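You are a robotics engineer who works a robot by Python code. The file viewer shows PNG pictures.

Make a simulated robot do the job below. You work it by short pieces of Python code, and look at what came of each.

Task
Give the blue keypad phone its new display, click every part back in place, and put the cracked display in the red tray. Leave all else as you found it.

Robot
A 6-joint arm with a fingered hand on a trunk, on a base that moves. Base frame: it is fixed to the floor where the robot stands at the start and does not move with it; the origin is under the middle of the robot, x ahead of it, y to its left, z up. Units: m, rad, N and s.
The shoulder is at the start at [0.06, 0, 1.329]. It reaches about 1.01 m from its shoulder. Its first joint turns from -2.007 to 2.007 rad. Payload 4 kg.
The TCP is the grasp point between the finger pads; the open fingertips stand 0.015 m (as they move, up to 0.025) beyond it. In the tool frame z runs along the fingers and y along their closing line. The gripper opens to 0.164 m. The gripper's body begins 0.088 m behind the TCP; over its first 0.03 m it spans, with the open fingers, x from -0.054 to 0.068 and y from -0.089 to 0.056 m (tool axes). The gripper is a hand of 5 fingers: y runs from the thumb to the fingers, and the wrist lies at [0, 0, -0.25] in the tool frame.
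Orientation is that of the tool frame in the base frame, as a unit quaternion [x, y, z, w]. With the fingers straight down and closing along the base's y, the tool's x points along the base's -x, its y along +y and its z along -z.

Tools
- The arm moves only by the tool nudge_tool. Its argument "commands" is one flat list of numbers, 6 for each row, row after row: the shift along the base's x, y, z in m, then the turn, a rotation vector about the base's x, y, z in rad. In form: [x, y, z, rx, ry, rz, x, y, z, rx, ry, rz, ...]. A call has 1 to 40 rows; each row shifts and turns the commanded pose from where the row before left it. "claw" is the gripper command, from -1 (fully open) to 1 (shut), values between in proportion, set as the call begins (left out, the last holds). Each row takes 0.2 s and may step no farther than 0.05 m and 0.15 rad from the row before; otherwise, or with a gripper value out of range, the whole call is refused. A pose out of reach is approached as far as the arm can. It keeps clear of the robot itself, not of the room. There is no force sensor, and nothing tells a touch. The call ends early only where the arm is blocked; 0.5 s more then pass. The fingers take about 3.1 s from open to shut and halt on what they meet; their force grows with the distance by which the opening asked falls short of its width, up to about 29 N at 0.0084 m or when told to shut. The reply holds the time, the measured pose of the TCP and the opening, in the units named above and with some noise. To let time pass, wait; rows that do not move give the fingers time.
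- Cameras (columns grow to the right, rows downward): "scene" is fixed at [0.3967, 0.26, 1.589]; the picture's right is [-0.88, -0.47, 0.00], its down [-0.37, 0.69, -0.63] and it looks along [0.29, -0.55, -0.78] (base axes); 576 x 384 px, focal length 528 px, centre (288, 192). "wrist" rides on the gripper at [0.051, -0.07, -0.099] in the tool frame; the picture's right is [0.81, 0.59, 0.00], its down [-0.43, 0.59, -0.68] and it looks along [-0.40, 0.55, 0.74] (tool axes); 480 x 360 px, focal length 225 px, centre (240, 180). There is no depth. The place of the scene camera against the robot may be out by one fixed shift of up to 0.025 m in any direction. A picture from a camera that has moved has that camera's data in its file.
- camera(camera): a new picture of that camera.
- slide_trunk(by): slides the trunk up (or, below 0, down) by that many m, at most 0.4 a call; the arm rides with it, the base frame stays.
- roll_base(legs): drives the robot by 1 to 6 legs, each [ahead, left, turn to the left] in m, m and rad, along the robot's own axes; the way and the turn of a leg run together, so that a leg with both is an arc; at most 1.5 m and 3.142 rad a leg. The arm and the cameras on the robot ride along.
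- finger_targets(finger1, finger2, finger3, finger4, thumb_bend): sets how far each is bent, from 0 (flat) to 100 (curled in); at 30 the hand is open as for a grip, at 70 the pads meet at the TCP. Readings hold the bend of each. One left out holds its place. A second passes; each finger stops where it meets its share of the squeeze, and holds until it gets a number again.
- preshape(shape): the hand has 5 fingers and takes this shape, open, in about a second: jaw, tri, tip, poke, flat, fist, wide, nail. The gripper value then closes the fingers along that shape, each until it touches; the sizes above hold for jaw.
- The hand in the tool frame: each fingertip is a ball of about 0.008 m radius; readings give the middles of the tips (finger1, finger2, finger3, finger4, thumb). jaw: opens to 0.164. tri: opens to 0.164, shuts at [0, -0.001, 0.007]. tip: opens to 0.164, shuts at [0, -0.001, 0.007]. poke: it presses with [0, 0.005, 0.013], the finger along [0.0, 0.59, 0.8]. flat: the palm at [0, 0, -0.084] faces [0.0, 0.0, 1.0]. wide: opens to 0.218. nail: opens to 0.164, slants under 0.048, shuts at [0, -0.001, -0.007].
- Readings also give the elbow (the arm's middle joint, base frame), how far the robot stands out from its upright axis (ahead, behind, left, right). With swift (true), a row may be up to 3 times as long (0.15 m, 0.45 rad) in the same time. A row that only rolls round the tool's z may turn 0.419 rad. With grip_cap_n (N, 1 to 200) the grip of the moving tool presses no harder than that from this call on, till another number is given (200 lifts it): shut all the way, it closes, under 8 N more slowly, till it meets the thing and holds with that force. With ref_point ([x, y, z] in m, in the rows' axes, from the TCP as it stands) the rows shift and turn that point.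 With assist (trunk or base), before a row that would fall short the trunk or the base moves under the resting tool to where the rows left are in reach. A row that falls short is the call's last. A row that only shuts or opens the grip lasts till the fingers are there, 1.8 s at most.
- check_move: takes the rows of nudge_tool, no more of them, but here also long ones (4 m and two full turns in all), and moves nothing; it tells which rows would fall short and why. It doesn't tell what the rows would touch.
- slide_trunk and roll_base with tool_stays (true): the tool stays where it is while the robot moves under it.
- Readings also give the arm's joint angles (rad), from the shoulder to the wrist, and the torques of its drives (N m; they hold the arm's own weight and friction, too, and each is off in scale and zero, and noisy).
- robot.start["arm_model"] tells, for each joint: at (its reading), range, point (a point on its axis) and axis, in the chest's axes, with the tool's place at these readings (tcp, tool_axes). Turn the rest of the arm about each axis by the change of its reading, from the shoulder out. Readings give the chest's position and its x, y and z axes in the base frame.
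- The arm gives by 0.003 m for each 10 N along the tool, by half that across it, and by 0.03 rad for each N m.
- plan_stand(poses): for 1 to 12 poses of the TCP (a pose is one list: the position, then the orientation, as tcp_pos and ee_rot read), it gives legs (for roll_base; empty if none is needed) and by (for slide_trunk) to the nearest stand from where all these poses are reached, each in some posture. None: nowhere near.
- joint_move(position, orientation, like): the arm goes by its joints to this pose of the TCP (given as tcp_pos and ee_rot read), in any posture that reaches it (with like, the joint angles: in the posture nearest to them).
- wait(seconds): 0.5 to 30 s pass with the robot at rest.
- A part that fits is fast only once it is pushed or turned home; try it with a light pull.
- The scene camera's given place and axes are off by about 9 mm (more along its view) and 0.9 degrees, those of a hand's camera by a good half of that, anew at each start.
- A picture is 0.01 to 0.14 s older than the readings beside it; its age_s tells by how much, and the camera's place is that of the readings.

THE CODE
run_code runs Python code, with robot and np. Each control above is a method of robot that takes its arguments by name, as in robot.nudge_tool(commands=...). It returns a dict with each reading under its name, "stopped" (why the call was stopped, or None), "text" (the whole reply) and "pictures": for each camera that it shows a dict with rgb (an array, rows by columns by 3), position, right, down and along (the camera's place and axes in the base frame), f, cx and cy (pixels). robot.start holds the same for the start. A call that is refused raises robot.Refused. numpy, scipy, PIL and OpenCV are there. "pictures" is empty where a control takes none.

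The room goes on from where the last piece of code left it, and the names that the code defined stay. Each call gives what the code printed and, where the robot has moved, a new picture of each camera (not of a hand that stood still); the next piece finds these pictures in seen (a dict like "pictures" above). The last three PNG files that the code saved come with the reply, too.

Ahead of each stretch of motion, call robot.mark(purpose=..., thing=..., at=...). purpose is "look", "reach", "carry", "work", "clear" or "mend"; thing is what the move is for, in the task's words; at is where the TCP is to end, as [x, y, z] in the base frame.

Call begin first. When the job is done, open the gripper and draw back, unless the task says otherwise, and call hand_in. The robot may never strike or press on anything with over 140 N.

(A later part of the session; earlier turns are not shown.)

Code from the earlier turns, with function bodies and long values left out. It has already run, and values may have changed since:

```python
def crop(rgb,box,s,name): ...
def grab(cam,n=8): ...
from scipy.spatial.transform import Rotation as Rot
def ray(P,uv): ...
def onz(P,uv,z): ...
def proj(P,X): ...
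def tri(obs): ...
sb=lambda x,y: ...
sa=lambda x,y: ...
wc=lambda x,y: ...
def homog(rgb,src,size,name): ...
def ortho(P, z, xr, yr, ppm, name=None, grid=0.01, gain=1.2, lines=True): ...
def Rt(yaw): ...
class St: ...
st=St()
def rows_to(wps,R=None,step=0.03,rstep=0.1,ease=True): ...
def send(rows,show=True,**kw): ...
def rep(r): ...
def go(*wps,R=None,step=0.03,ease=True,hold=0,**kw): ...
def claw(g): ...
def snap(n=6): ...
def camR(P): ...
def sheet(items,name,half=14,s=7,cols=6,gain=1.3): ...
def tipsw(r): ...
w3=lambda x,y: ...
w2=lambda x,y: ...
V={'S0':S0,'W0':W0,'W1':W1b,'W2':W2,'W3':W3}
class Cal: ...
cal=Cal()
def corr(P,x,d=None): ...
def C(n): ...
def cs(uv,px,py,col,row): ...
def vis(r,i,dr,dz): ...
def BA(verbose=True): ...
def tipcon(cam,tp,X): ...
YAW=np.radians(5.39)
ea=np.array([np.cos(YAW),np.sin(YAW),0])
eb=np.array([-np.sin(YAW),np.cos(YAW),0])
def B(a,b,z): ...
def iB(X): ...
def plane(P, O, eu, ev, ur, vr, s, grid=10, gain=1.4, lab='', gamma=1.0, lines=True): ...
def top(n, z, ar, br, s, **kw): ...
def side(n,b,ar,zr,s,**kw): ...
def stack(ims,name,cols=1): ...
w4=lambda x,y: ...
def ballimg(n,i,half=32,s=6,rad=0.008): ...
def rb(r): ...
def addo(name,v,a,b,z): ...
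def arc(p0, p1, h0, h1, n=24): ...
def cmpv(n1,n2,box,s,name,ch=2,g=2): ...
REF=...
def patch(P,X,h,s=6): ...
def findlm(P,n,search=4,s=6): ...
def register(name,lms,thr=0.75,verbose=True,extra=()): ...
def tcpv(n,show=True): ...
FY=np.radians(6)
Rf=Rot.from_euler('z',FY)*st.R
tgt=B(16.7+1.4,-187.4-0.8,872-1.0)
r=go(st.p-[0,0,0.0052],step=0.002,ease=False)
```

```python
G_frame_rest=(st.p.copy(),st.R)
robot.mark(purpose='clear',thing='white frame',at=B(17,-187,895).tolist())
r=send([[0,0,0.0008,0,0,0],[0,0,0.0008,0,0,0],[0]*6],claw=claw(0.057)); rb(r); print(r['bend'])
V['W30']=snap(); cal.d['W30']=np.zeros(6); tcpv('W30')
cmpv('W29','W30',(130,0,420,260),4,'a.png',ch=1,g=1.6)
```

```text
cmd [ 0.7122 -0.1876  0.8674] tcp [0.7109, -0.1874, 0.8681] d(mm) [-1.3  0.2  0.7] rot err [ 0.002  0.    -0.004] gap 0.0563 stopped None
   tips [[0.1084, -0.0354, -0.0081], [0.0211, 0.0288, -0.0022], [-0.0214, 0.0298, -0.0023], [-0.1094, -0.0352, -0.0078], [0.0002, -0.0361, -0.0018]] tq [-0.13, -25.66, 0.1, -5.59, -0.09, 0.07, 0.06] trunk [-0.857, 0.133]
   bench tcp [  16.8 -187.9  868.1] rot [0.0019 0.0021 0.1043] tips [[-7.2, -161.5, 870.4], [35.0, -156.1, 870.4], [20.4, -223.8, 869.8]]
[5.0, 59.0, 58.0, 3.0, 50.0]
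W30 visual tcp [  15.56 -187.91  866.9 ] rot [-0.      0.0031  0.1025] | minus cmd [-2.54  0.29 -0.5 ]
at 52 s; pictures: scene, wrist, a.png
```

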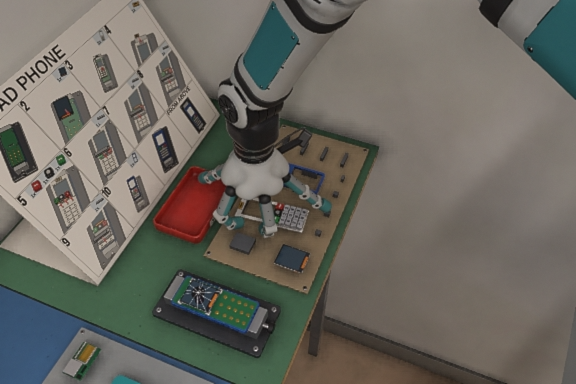

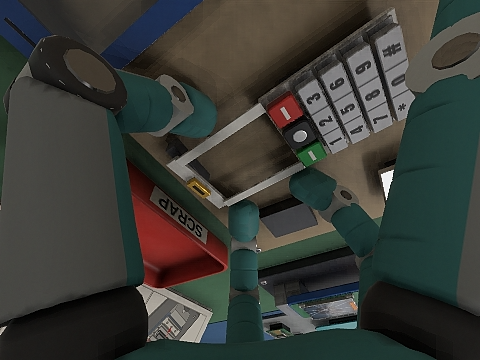

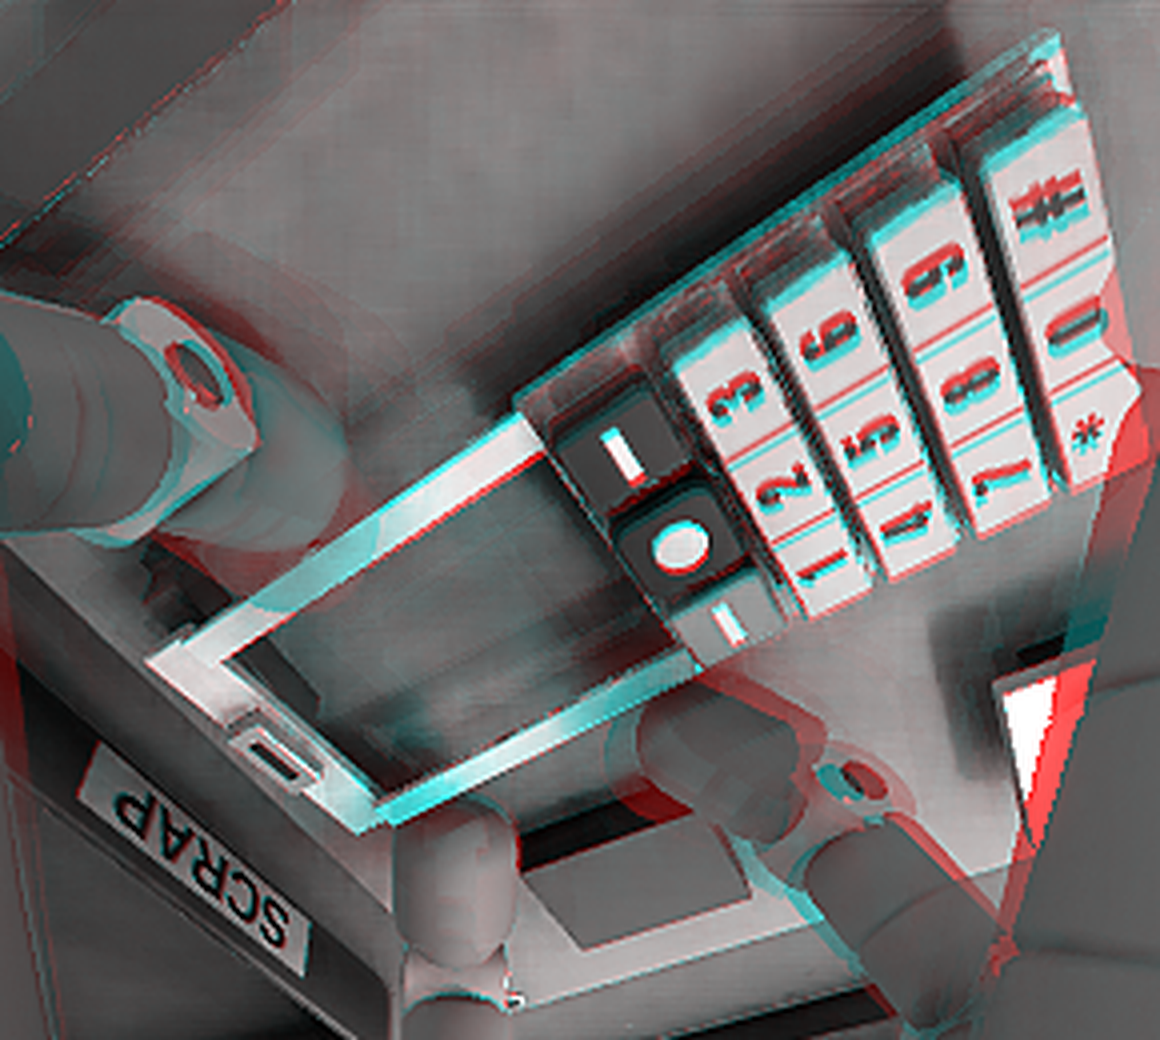

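```python
r=go(st.p+[0,0,0.012],step=0.005,ease=False,show=False)
V['W31']=snap(4); cal.d['W31']=np.zeros(6)
lifted=np.abs(V['W31']['rgb']-V['W30']['rgb'])[60:140,280:400].mean(); print('view change over keypad',lifted)
stack([top('W30',867,(-80,70),(-235,-160),7),top('W31',867,(-80,70),(-235,-160),7)],'a.png')
```

```text
view change over keypad 45.94771701388889
at 53 s; pictures: scene, wrist, a.png
```

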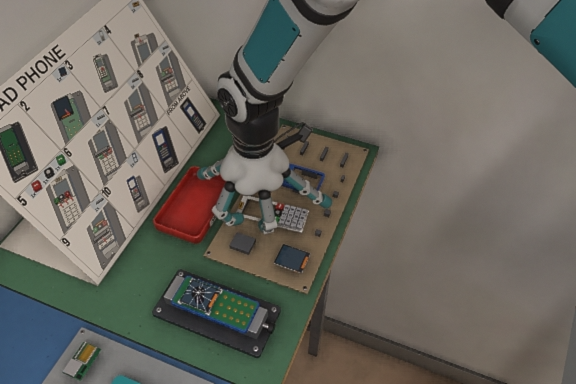

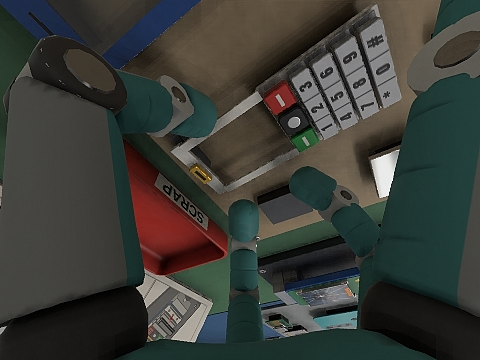

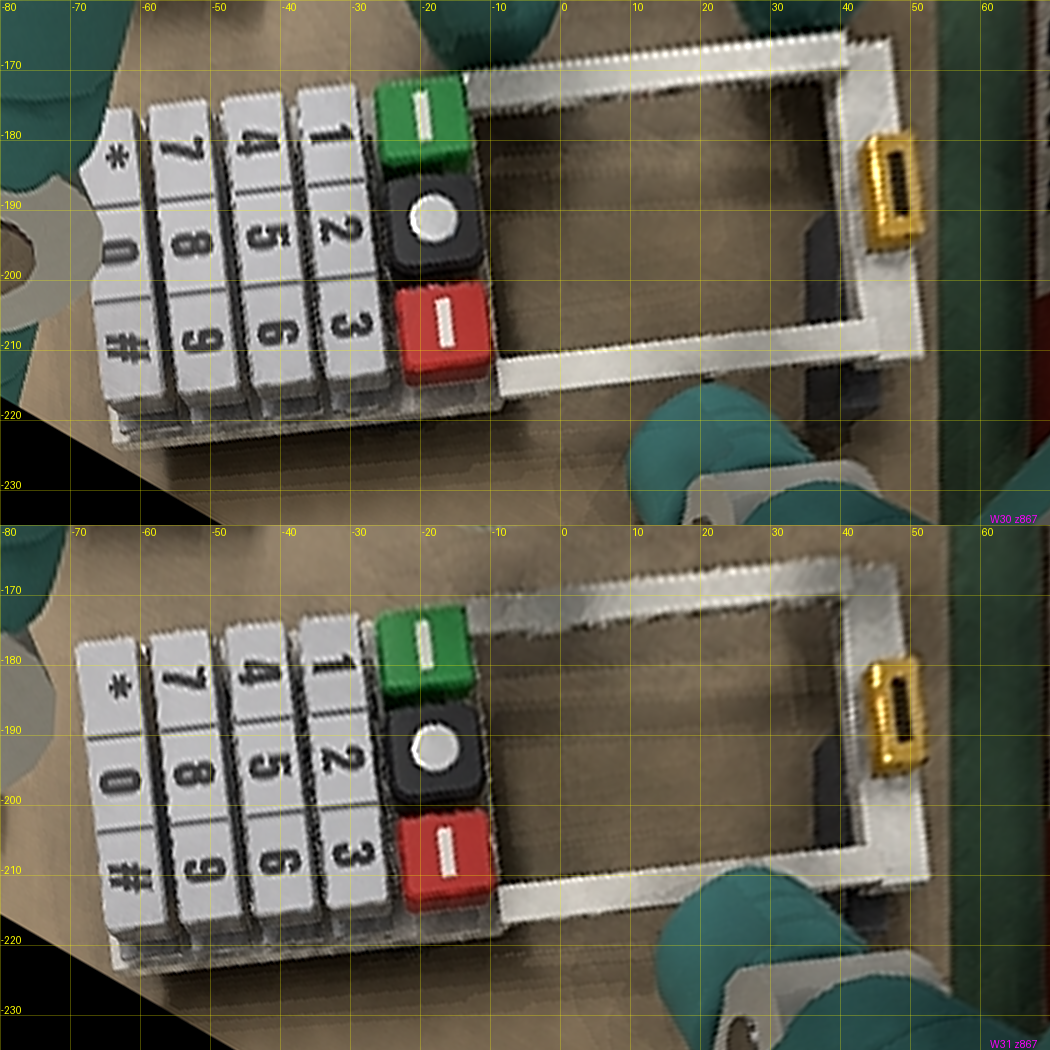

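```python
robot.mark(purpose='reach',thing='cracked display',at=B(23.5,3,886).tolist())
RS=Rot.from_rotvec([0.0,-0.001,0.001])*Rt(YAW)
p1=B(8,-28,919)-np.array([-0.0015,0.0015,0.0008])
c0=st.p+[0,0,0.05]; c1=p1-0.05*eb+[0,0,0.012]; t=np.linspace(0,1,30)[1:,None]
r=go(*list((1-t)**3*st.p+3*(1-t)**2*t*c0+3*(1-t)*t**2*c1+t**3*p1),step=0.03,R=RS); rb(r)
V['W32']=snap(8); V['S32']=grab('scene',8)
register('W32',['hFR','hNL','hNR','b2','ncirc','nfar','crack','dFL']); tcpv('W32')
crop(np.clip(V['W32']['rgb']*1.3,0,255),(130,20,400,240),4.4,'a.png')
stack([top('W32',887.4,(-70,70),(-36,30),9,gain=1.3,grid=5,lines=False),side('W32',-19.5,(-20,60),(872,896),14,grid=2,gamma=0.7,lines=False,gain=1.3)],'b.png')
```

```text
cmd [ 0.6886 -0.0305  0.9182] tcp [0.6868, -0.0308, 0.9183] d(mm) [-1.8 -0.3  0.1] rot err [-0.006  0.003 -0.001] gap 0.0567 stopped None
   tips [[0.1099, -0.036, -0.0082], [0.0211, 0.0288, -0.0022], [-0.0214, 0.0298, -0.0023], [-0.1094, -0.0352, -0.0078], [0.0002, -0.0361, -0.0018]] tq [-0.96, -23.64, 0.56, -5.29, -0.07, 0.06, 0.14] trunk [-0.857, 0.133]
   bench tcp [  7.5 -29.7 918.3] rot [-0.0061  0.0017 -0.    ] tips [[-13.6, -0.9, 920.4], [28.9, 0.1, 920.4], [7.3, -65.8, 920.3]]
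W32 d [ 0.8  0.2 -1.   1.9 -0.8 -0.4] [('hFR', 0.95, [-0.1, -0.2]), ('hNR', 0.97, [-0.1, 0.1]), ('ncirc', 0.96, [0.3, 0.1]), ('nfar', 0.95, [-0.1, 0.1]), ('crack', 0.77, [0.1, -0.2])]
W32 visual tcp [  7.12 -29.97 918.91] rot [-0.0036  0.0007  0.0008] | minus cmd [-2.23 -0.33  0.71]
at 56 s; pictures: scene, wrist, a.png, b.png
```

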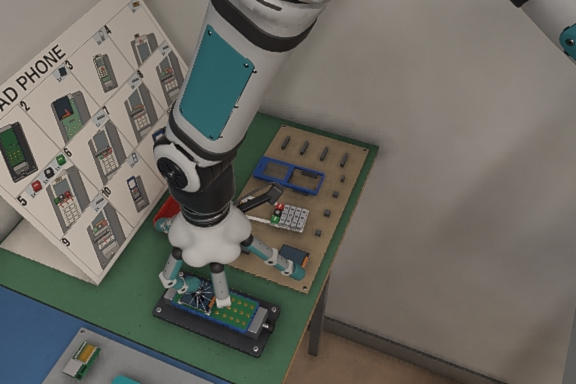

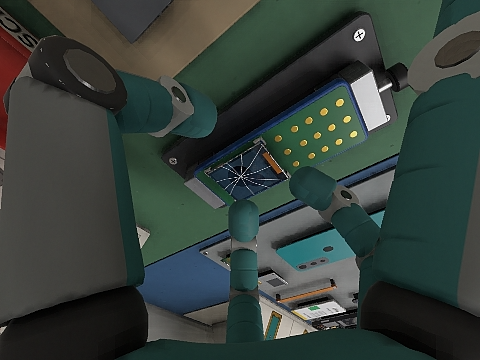

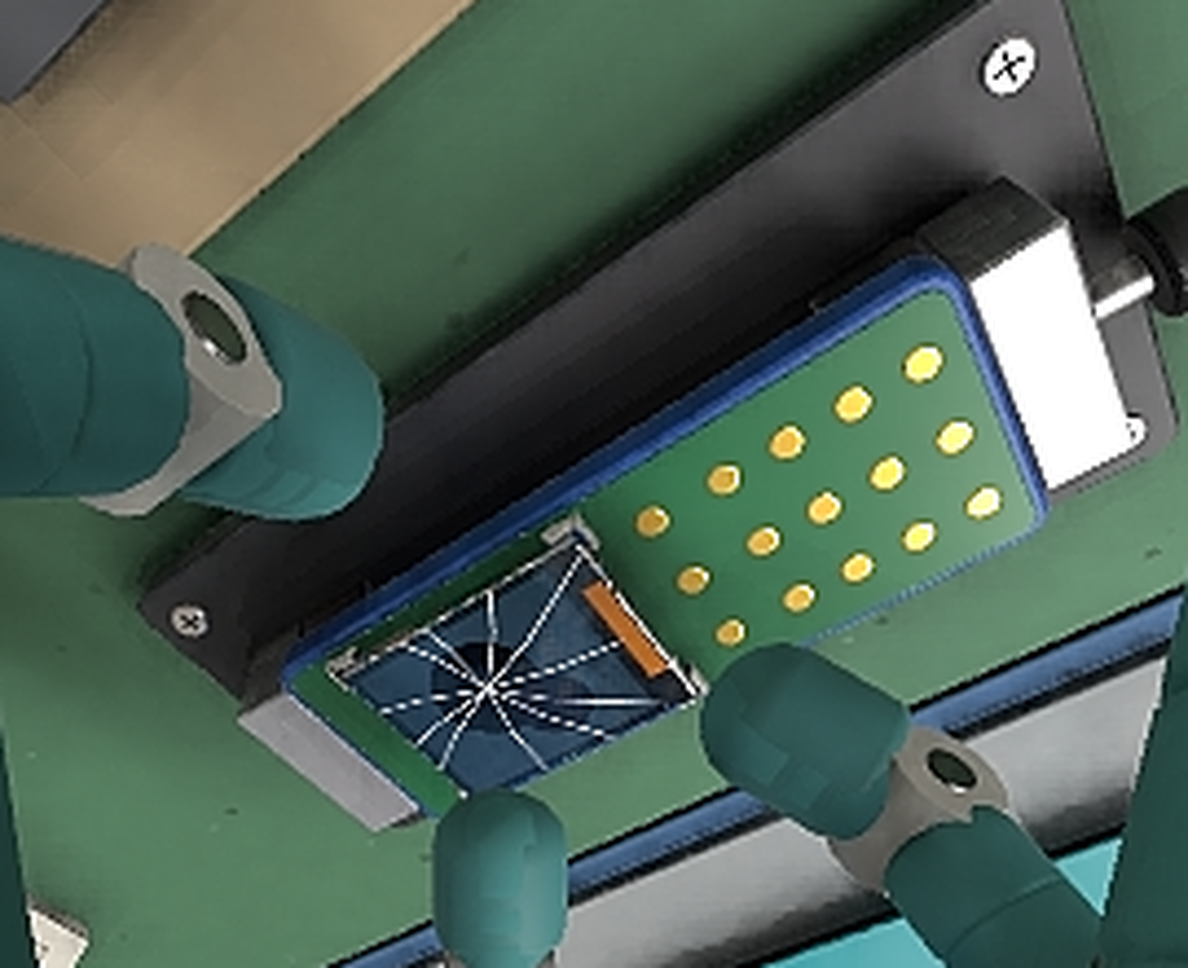

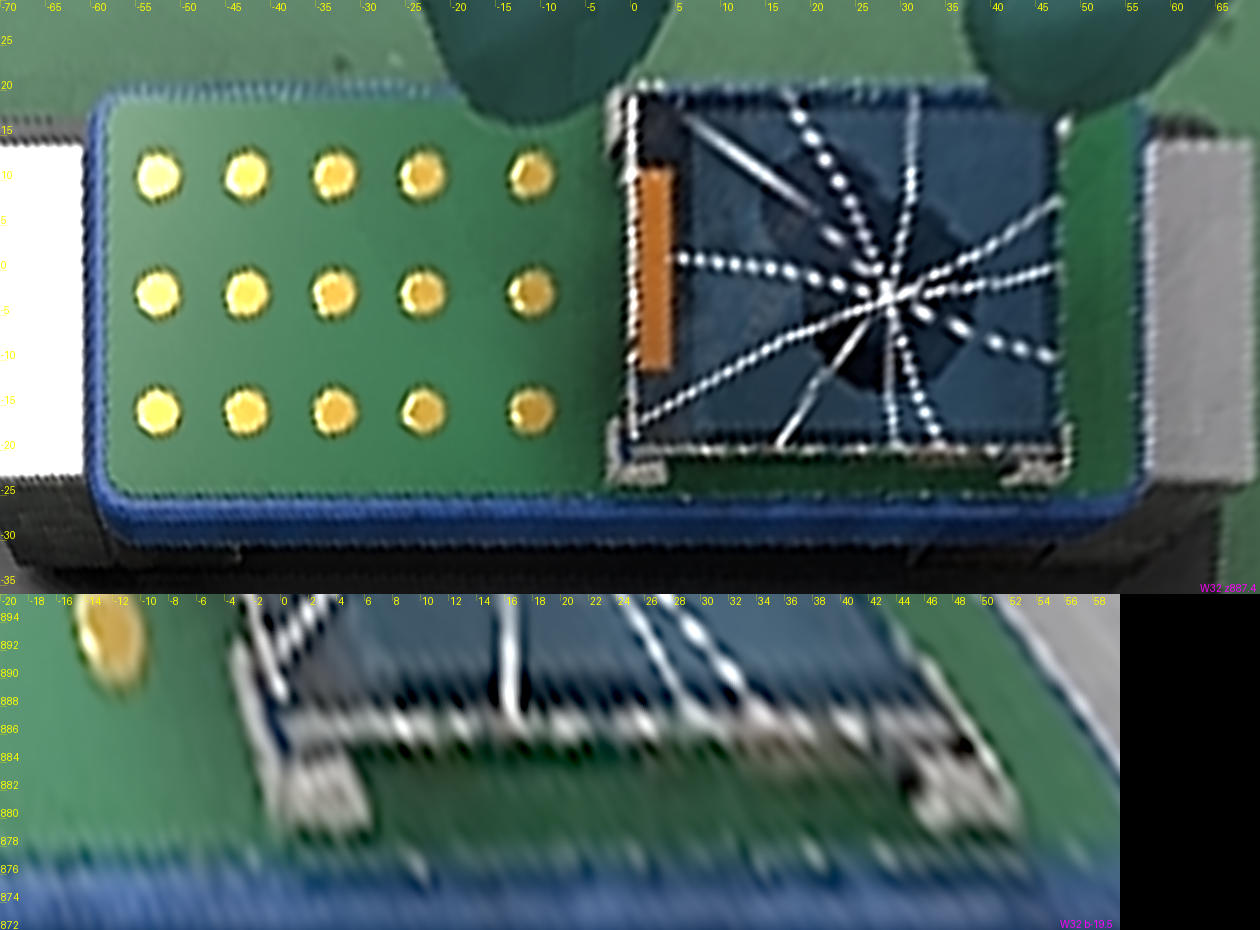

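```python
bias=np.array([-0.0015,0.0008,0.0008])
p1=B(23.8,2.7,893)-bias
c0=st.p+0.022*eb+0.011*ea; c1=p1+[0,0,0.018]; t=np.linspace(0,1,30)[1:,None]
r=go(*list((1-t)**3*st.p+3*(1-t)**2*t*c0+3*(1-t)*t**2*c1+t**3*p1),step=0.012,R=Rot.from_rotvec([0.002,-0.001,0.001])*Rt(YAW),claw=claw(0.047)); rb(r); print(r['bend'])
V['W33']=snap(8)
register('W33',['hFR','hNL','hNR','b2','ncirc','nfar','crack']); tcpv('W33')
# key domes as new landmarks
DOM=[]
for i,a in enumerate((-52.6,-42.7,-33,-23.2,-11)):
    for j,b in enumerate((10.1,-3.0,-16.2)):
        n='d%d%d'%(i,j); cal.X[n]=onz(C('W32'),proj(C('W32'),B(a,b,887.4)),0.8834); REF[n]=('W32',4); DOM.append(n)
for n in DOM:
    uv,sc=findlm(C('W33'),n)
    if uv is not None: print(n,round(float(sc),2),np.round(iB(tri([(C('W32'),proj(C('W32'),cal.X[n])),(C('W33'),uv)])[0]),1),np.round(proj(C('W33'),cal.X[n])-uv,1))
crop(np.clip(V['W33']['rgb']*1.3,0,255),(130,20,400,240),4.4,'a.png')
stack([top('W33',887.5,(-70,70),(-36,30),9,gain=1.3,grid=5,lines=False)],'b.png')
```

```text
cmd [0.7014 0.0022 0.8922] tcp [0.6984, 0.002, 0.892] d(mm) [-3.  -0.2 -0.2] rot err [0.002 0.001 0.001] gap 0.0485 stopped None
   tips [[0.111, -0.0359, -0.0093], [0.019, 0.0252, -0.0083], [-0.0178, 0.0238, -0.0074], [-0.1106, -0.0366, -0.0098], [0.0006, -0.0317, -0.0085]] tq [0.5, -24.0, 0.66, -5.78, -0.03, -0.11, 0.06] trunk [-0.857, 0.133]
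   bench tcp [ 22.2   1.8 892. ] rot [0.004  0.0002 0.0019] tips [[3.1, 27.0, 900.4], [39.9, 25.6, 899.5], [21.6, -29.9, 900.4]]
[0.0, 63.0, 63.0, 0.0, 52.0]
W33 d [ 0.4  0.6  0.3  0.9  0.8 -0.5] [('hFR', 0.98, [0.1, 0.0]), ('ncirc', 0.98, [0.1, 0.1]), ('nfar', 0.93, [-0.2, -0.2]), ('crack', 0.84, [-0.1, 0.0])]
W33 visual tcp [ 22.71   2.89 892.66] rot [0.0057 0.0007 0.0006] | minus cmd [-2.51  1.13  0.46]
d00 0.99 [-52.9  11.9 885.3] [-0.9  0.5]
d01 0.99 [-52.9  -1.4 885.3] [-1.   0.7]
d02 0.98 [-52.9 -14.7 885.1] [-1.   0.9]
d10 0.99 [-42.8  11.9 885.4] [-0.7  0.5]
d11 0.99 [-42.8  -1.4 885.3] [-0.8  0.6]
d12 0.99 [-42.8 -14.8 885.3] [-0.8  0.9]
d20 0.99 [-33.   11.9 885.4] [-0.7  0.4]
d21 0.98 [-33.   -1.2 885. ] [-0.5  0.5]
d22 0.99 [-33.  -14.8 885.3] [-0.6  0.8]
d30 0.97 [-22.9  12.7 884.4] [-0.4  0.1]
d31 0.98 [-23.   -1.1 884.9] [-0.4  0.4]
d32 0.98 [-23.1 -15.  885.5] [-0.7  0.8]
d40 0.94 [-11.   10.7 886.9] [-0.8  0.5]
d41 0.96 [-10.7  -1.4 885.3] [-0.6  0.4]
d42 0.98 [-10.7 -14.8 885.3] [-0.5  0.6]
at 58 s; pictures: scene, wrist, a.png, b.png
```

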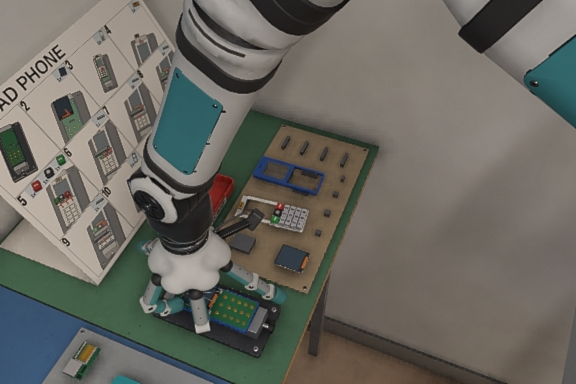

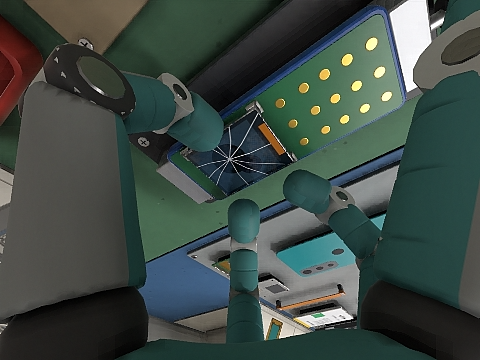

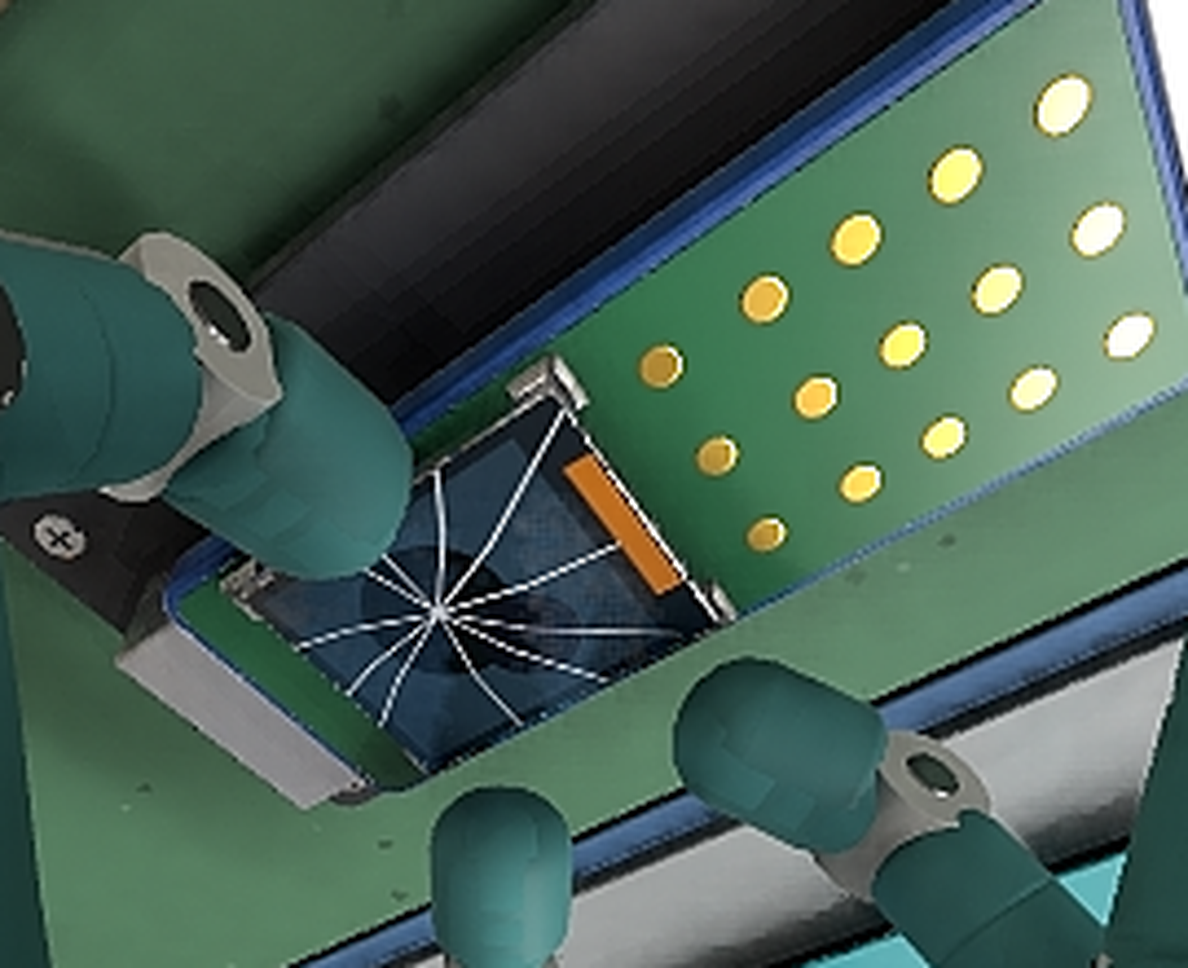

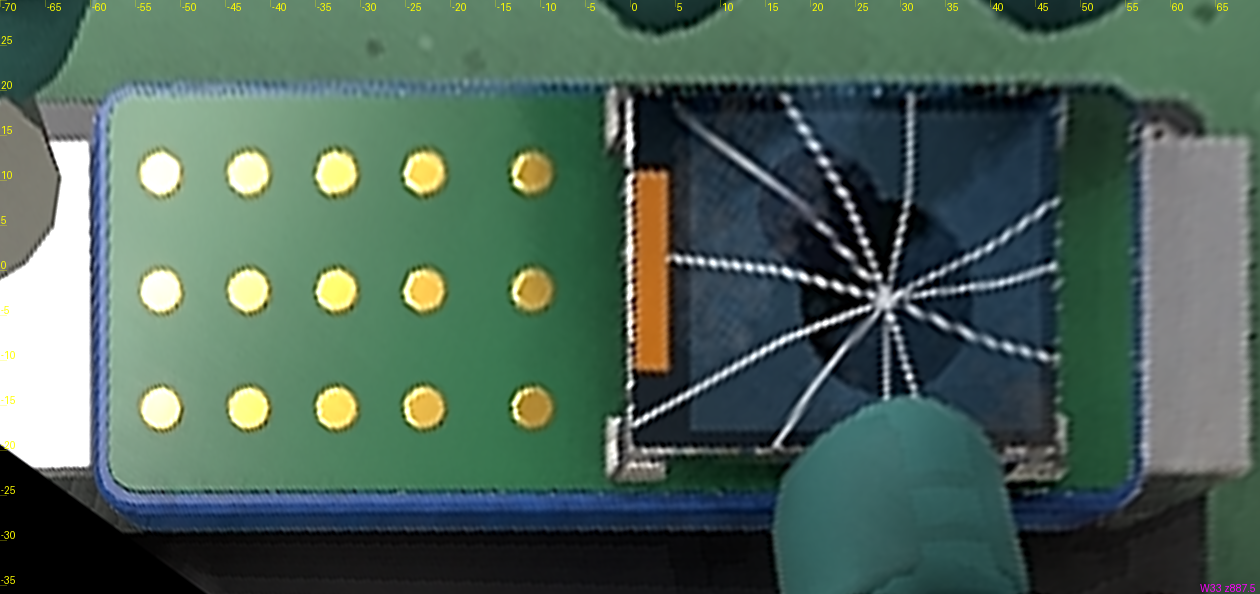

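```python
LM=['hFR','hNL','hNR','b2','ncirc','nfar']+DOM[:9]
register('W33',LM+['crack']); p,R=tcpv('W33')
dp=B(23.8,2.7,884.3)-p
r=go(st.p+dp*[1,1,0.35],st.p+dp,step=0.002,ease=False,R=Rot.from_rotvec([-0.001,-0.001,0.001])*Rt(YAW)); rb(r); print(r['bend'])
V['W34']=snap(8); register('W34',LM+['crack'],verbose=False); tcpv('W34')
cmpv('W33','W34',(130,20,400,240),4.4,'a.png',ch=1,g=1.6)
crop(np.clip(V['W34']['rgb']*1.3,0,255),(130,20,400,240),4.4,'b.png')
```

```text
W33 d [ 0.6  0.8 -0.1  1.4  0.8 -0.9] [('hFR', 0.98, [-0.1, -0.2]), ('ncirc', 0.98, [0.5, 0.2]), ('nfar', 0.93, [-0.1, -0.1]), ('d00', 0.99, [0.0, -0.0]), ('d01', 0.99, [-0.1, 0.0]), ('d02', 0.98, [-0.0, -0.0]), ('d10', 0.99, [0.0, 0.0]), ('d11', 0.99, [-0.1, 0.0]), ('d12', 0.99, [0.0, 0.1]), ('d20', 0.99, [-0.0, -0.0]), ('d21', 0.98, [0.1, -0.0]), ('d22', 0.99, [0.0, 0.1]), ('crack', 0.84, [0.0, -0.1])]
W33 visual tcp [ 23.01   3.15 892.3 ] rot [0.0062 0.0006 0.0001] | minus cmd [-2.21  1.39  0.1 ]
cmd [0.7023 0.0019 0.8842] tcp [0.7012, 0.003, 0.8854] d(mm) [-1.1  1.1  1.2] rot err [ 0.005 -0.001  0.001] gap 0.0488 stopped None
   tips [[0.111, -0.0359, -0.0093], [0.019, 0.0252, -0.0083], [-0.0178, 0.0238, -0.0074], [-0.1106, -0.0366, -0.0098], [0.0006, -0.0317, -0.0085]] tq [0.54, -22.46, 0.31, -4.1, -0.08, 0.0, 0.02] trunk [-0.857, 0.133]
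   bench tcp [ 25.1   2.6 885.4] rot [ 0.0041 -0.0018  0.0019] tips [[6.0, 27.7, 893.8], [42.8, 26.4, 892.9], [24.5, -29.2, 893.8]]
[0.0, 63.0, 64.0, 0.0, 52.0]
W34 visual tcp [ 25.47   2.24 885.66] rot [ 0.008  -0.0033 -0.0002] | minus cmd [-0.55  0.92  1.47]
at 59 s; pictures: scene, wrist, a.png, b.png
```

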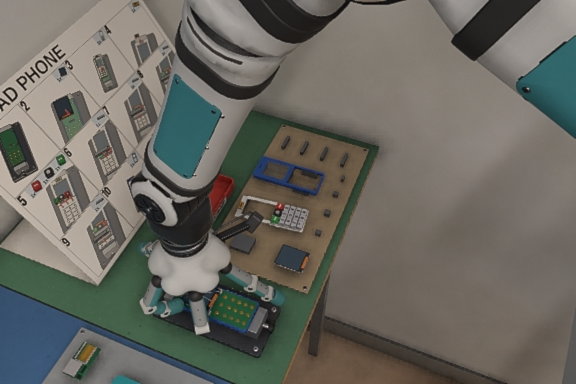

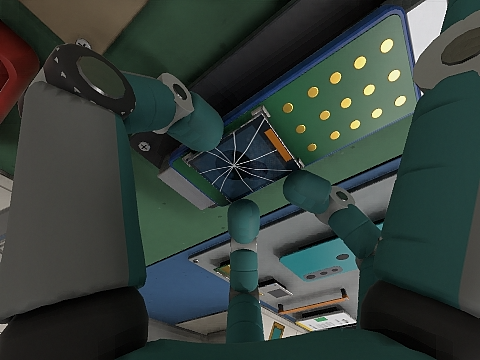

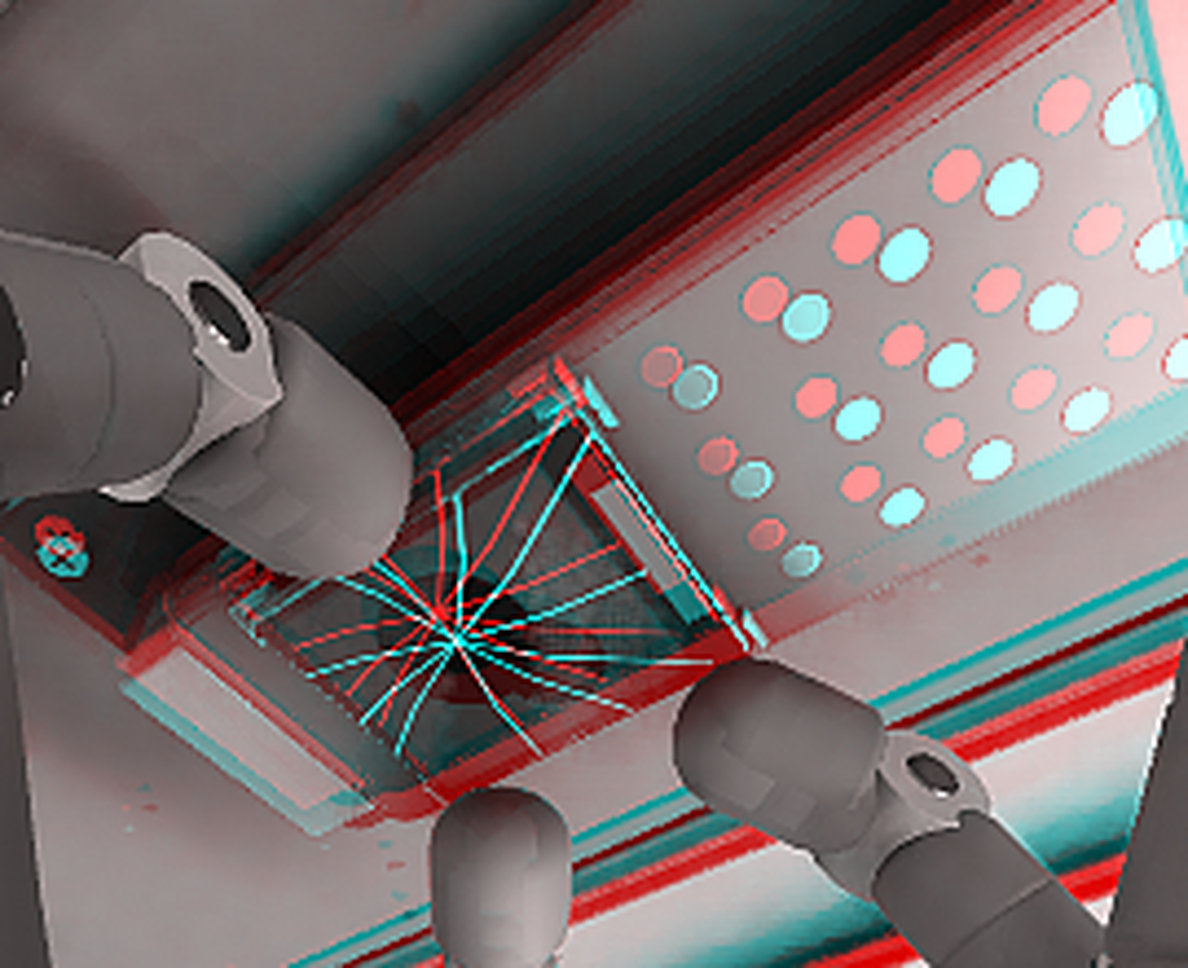

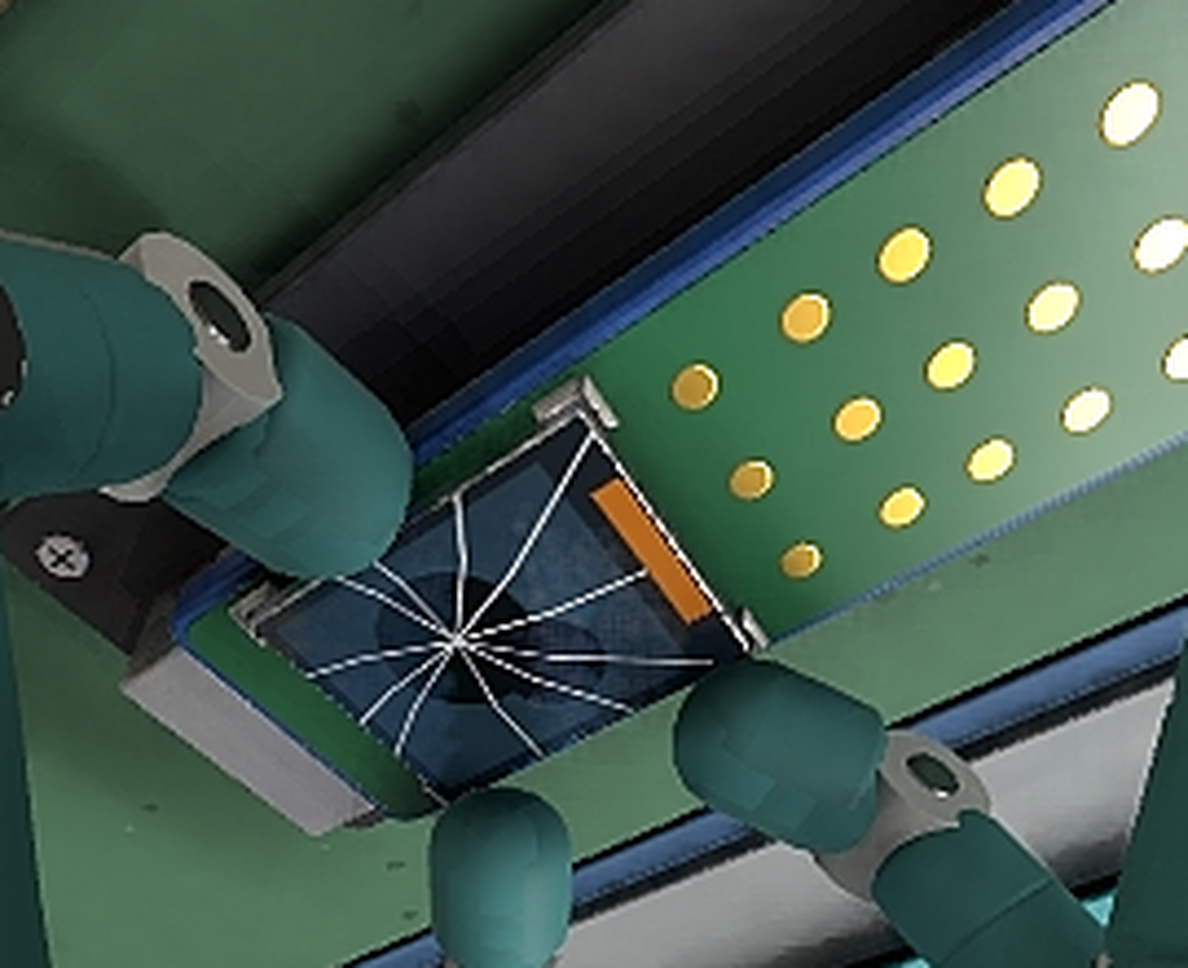

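```python
r=send(np.zeros((1,6)),claw=claw(0.029),grip_cap_n=14); rb(r); print(r['bend'])
V['W35']=snap(8); register('W35',LM,verbose=False); tcpv('W35')
cmpv('W34','W35',(130,20,400,240),4.4,'a.png',ch=1,g=1.6)
crop(np.clip(V['W35']['rgb']*1.3,0,255),(130,20,400,240),4.4,'b.png')
```

```text
cmd [0.7023 0.0019 0.8842] tcp [0.7019, 0.0034, 0.8839] d(mm) [-0.4  1.5 -0.3] rot err [0.001 0.005 0.001] gap 0.0405 stopped None
   tips [[0.1007, -0.0326, -0.0014], [0.0144, 0.0232, -0.0075], [-0.0154, 0.0238, -0.0093], [-0.1019, -0.0328, -0.0018], [-0.0007, -0.0281, -0.0082]] tq [1.84, -21.85, 0.17, -4.87, -0.34, -0.28, 0.09] trunk [-0.857, 0.133]
   bench tcp [ 25.8   2.9 883.9] rot [-0.0002  0.004   0.0019] tips [[11.4, 26.1, 891.5], [41.2, 26.7, 893.1], [26.6, -25.2, 892.1]]
[16.0, 66.0, 66.0, 15.0, 53.0]
W35 visual tcp [ 25.4    3.2  885.37] rot [0.0007 0.0034 0.0001] | minus cmd [-0.61  1.88  1.17]
at 61 s; pictures: scene, wrist, a.png, b.png
```

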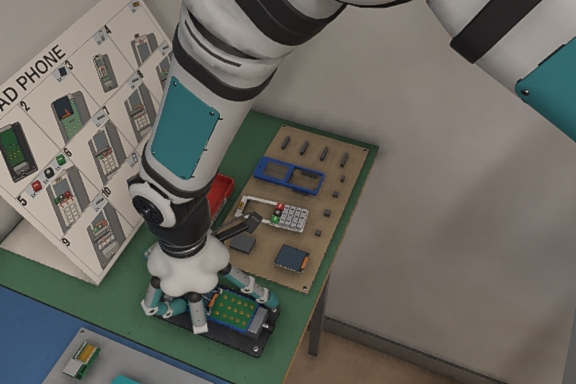

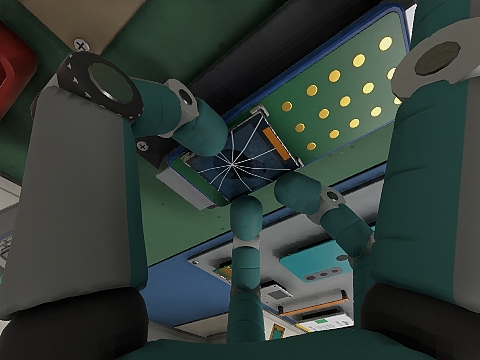

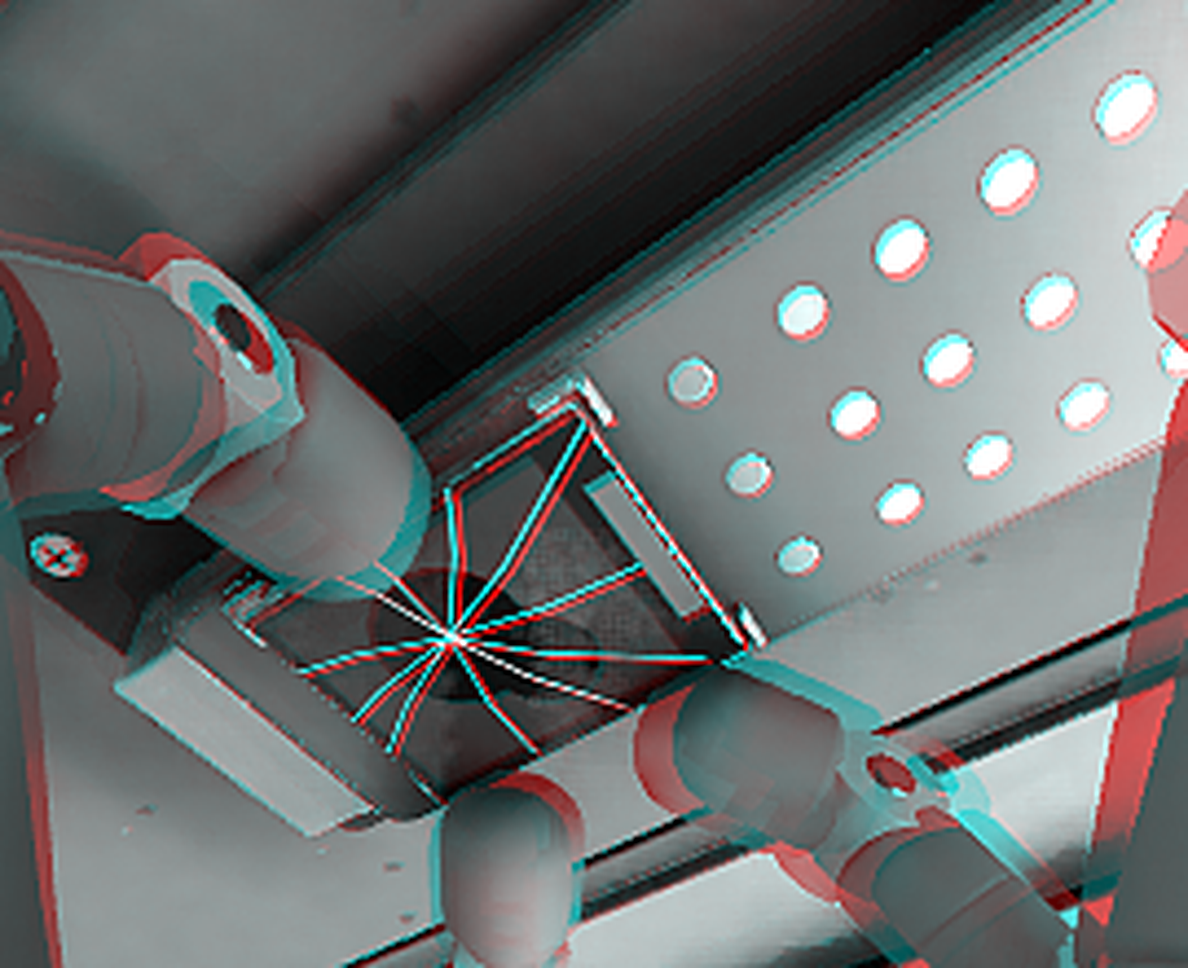

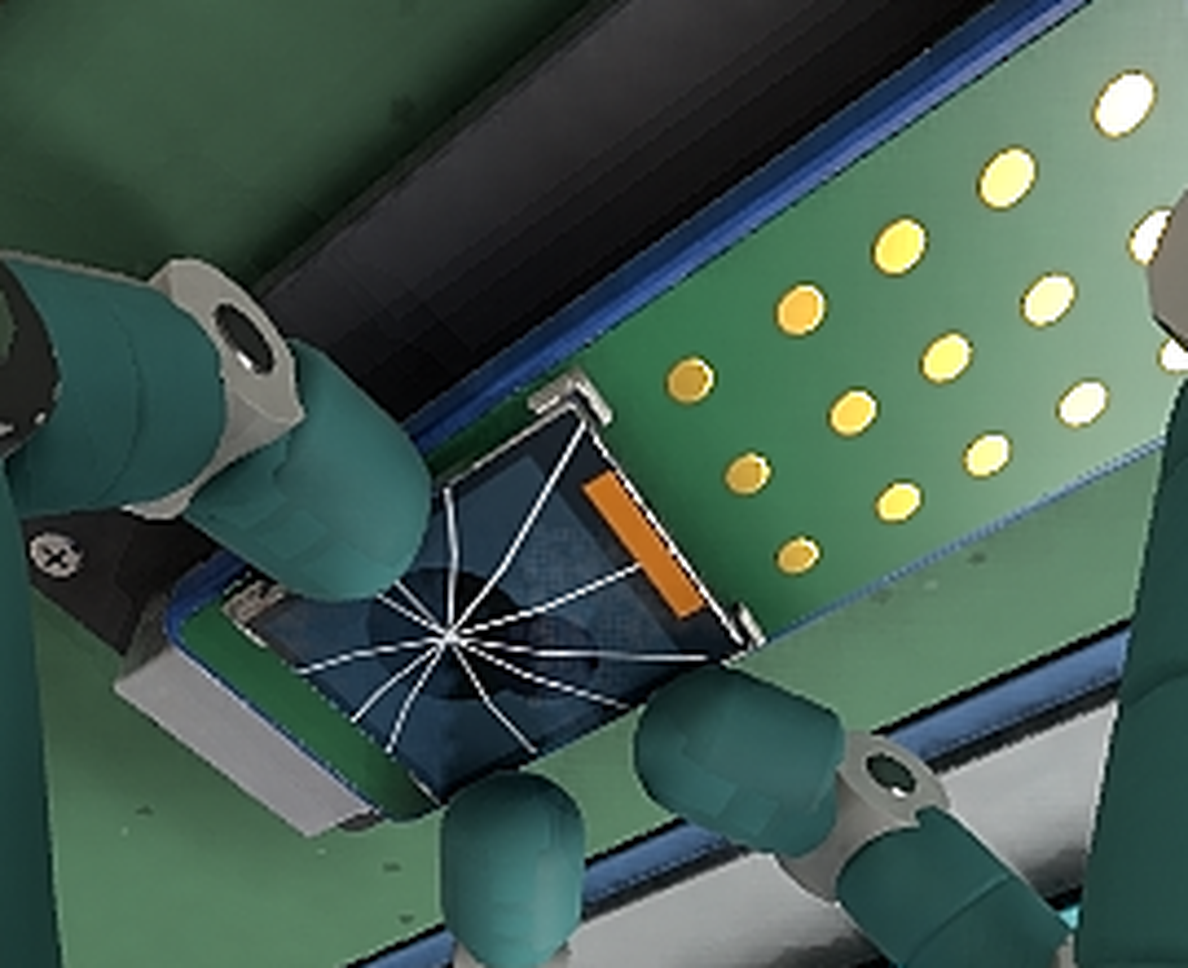

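```python
robot.mark(purpose='work',thing='cracked display: pull it out',at=B(25,3,893).tolist())
G_disp=(st.p.copy(),st.R)
r=go(st.p+[0,0,0.008],step=0.0013,ease=False); rb(r); print(r['bend'])
V['W36']=snap(8); register('W36',LM,verbose=False); tcpv('W36')
cmpv('W35','W36',(130,20,400,240),4.4,'a.png',ch=1,g=1.6)
crop(np.clip(V['W36']['rgb']*1.3,0,255),(130,20,400,240),4.4,'b.png')
```

```text
cmd [0.7023 0.0019 0.8922] tcp [0.7021, 0.0026, 0.891] d(mm) [-0.2  0.7 -1.2] rot err [ 0.003  0.005 -0.001] gap 0.0393 stopped None
   tips [[0.0902, -0.0289, 0.0041], [0.0142, 0.0214, -0.0079], [-0.0147, 0.0219, -0.0085], [-0.0949, -0.0301, 0.0025], [-0.0004, -0.0304, -0.0072]] tq [0.97, -24.04, 0.7, -5.14, -0.07, 0.06, -0.06] trunk [-0.857, 0.133]
   bench tcp [ 25.9   2.1 891. ] rot [ 0.0018  0.0041 -0.    ] tips [[11.7, 23.5, 899.0], [40.6, 24.0, 899.5], [26.3, -28.3, 898.1]]
[26.0, 67.0, 67.0, 21.0, 53.0]
W36 visual tcp [ 24.93   2.43 892.44] rot [ 0.0001  0.0035 -0.0001] | minus cmd [-1.08  1.12  0.24]
at 62 s; pictures: scene, wrist, a.png, b.png
```

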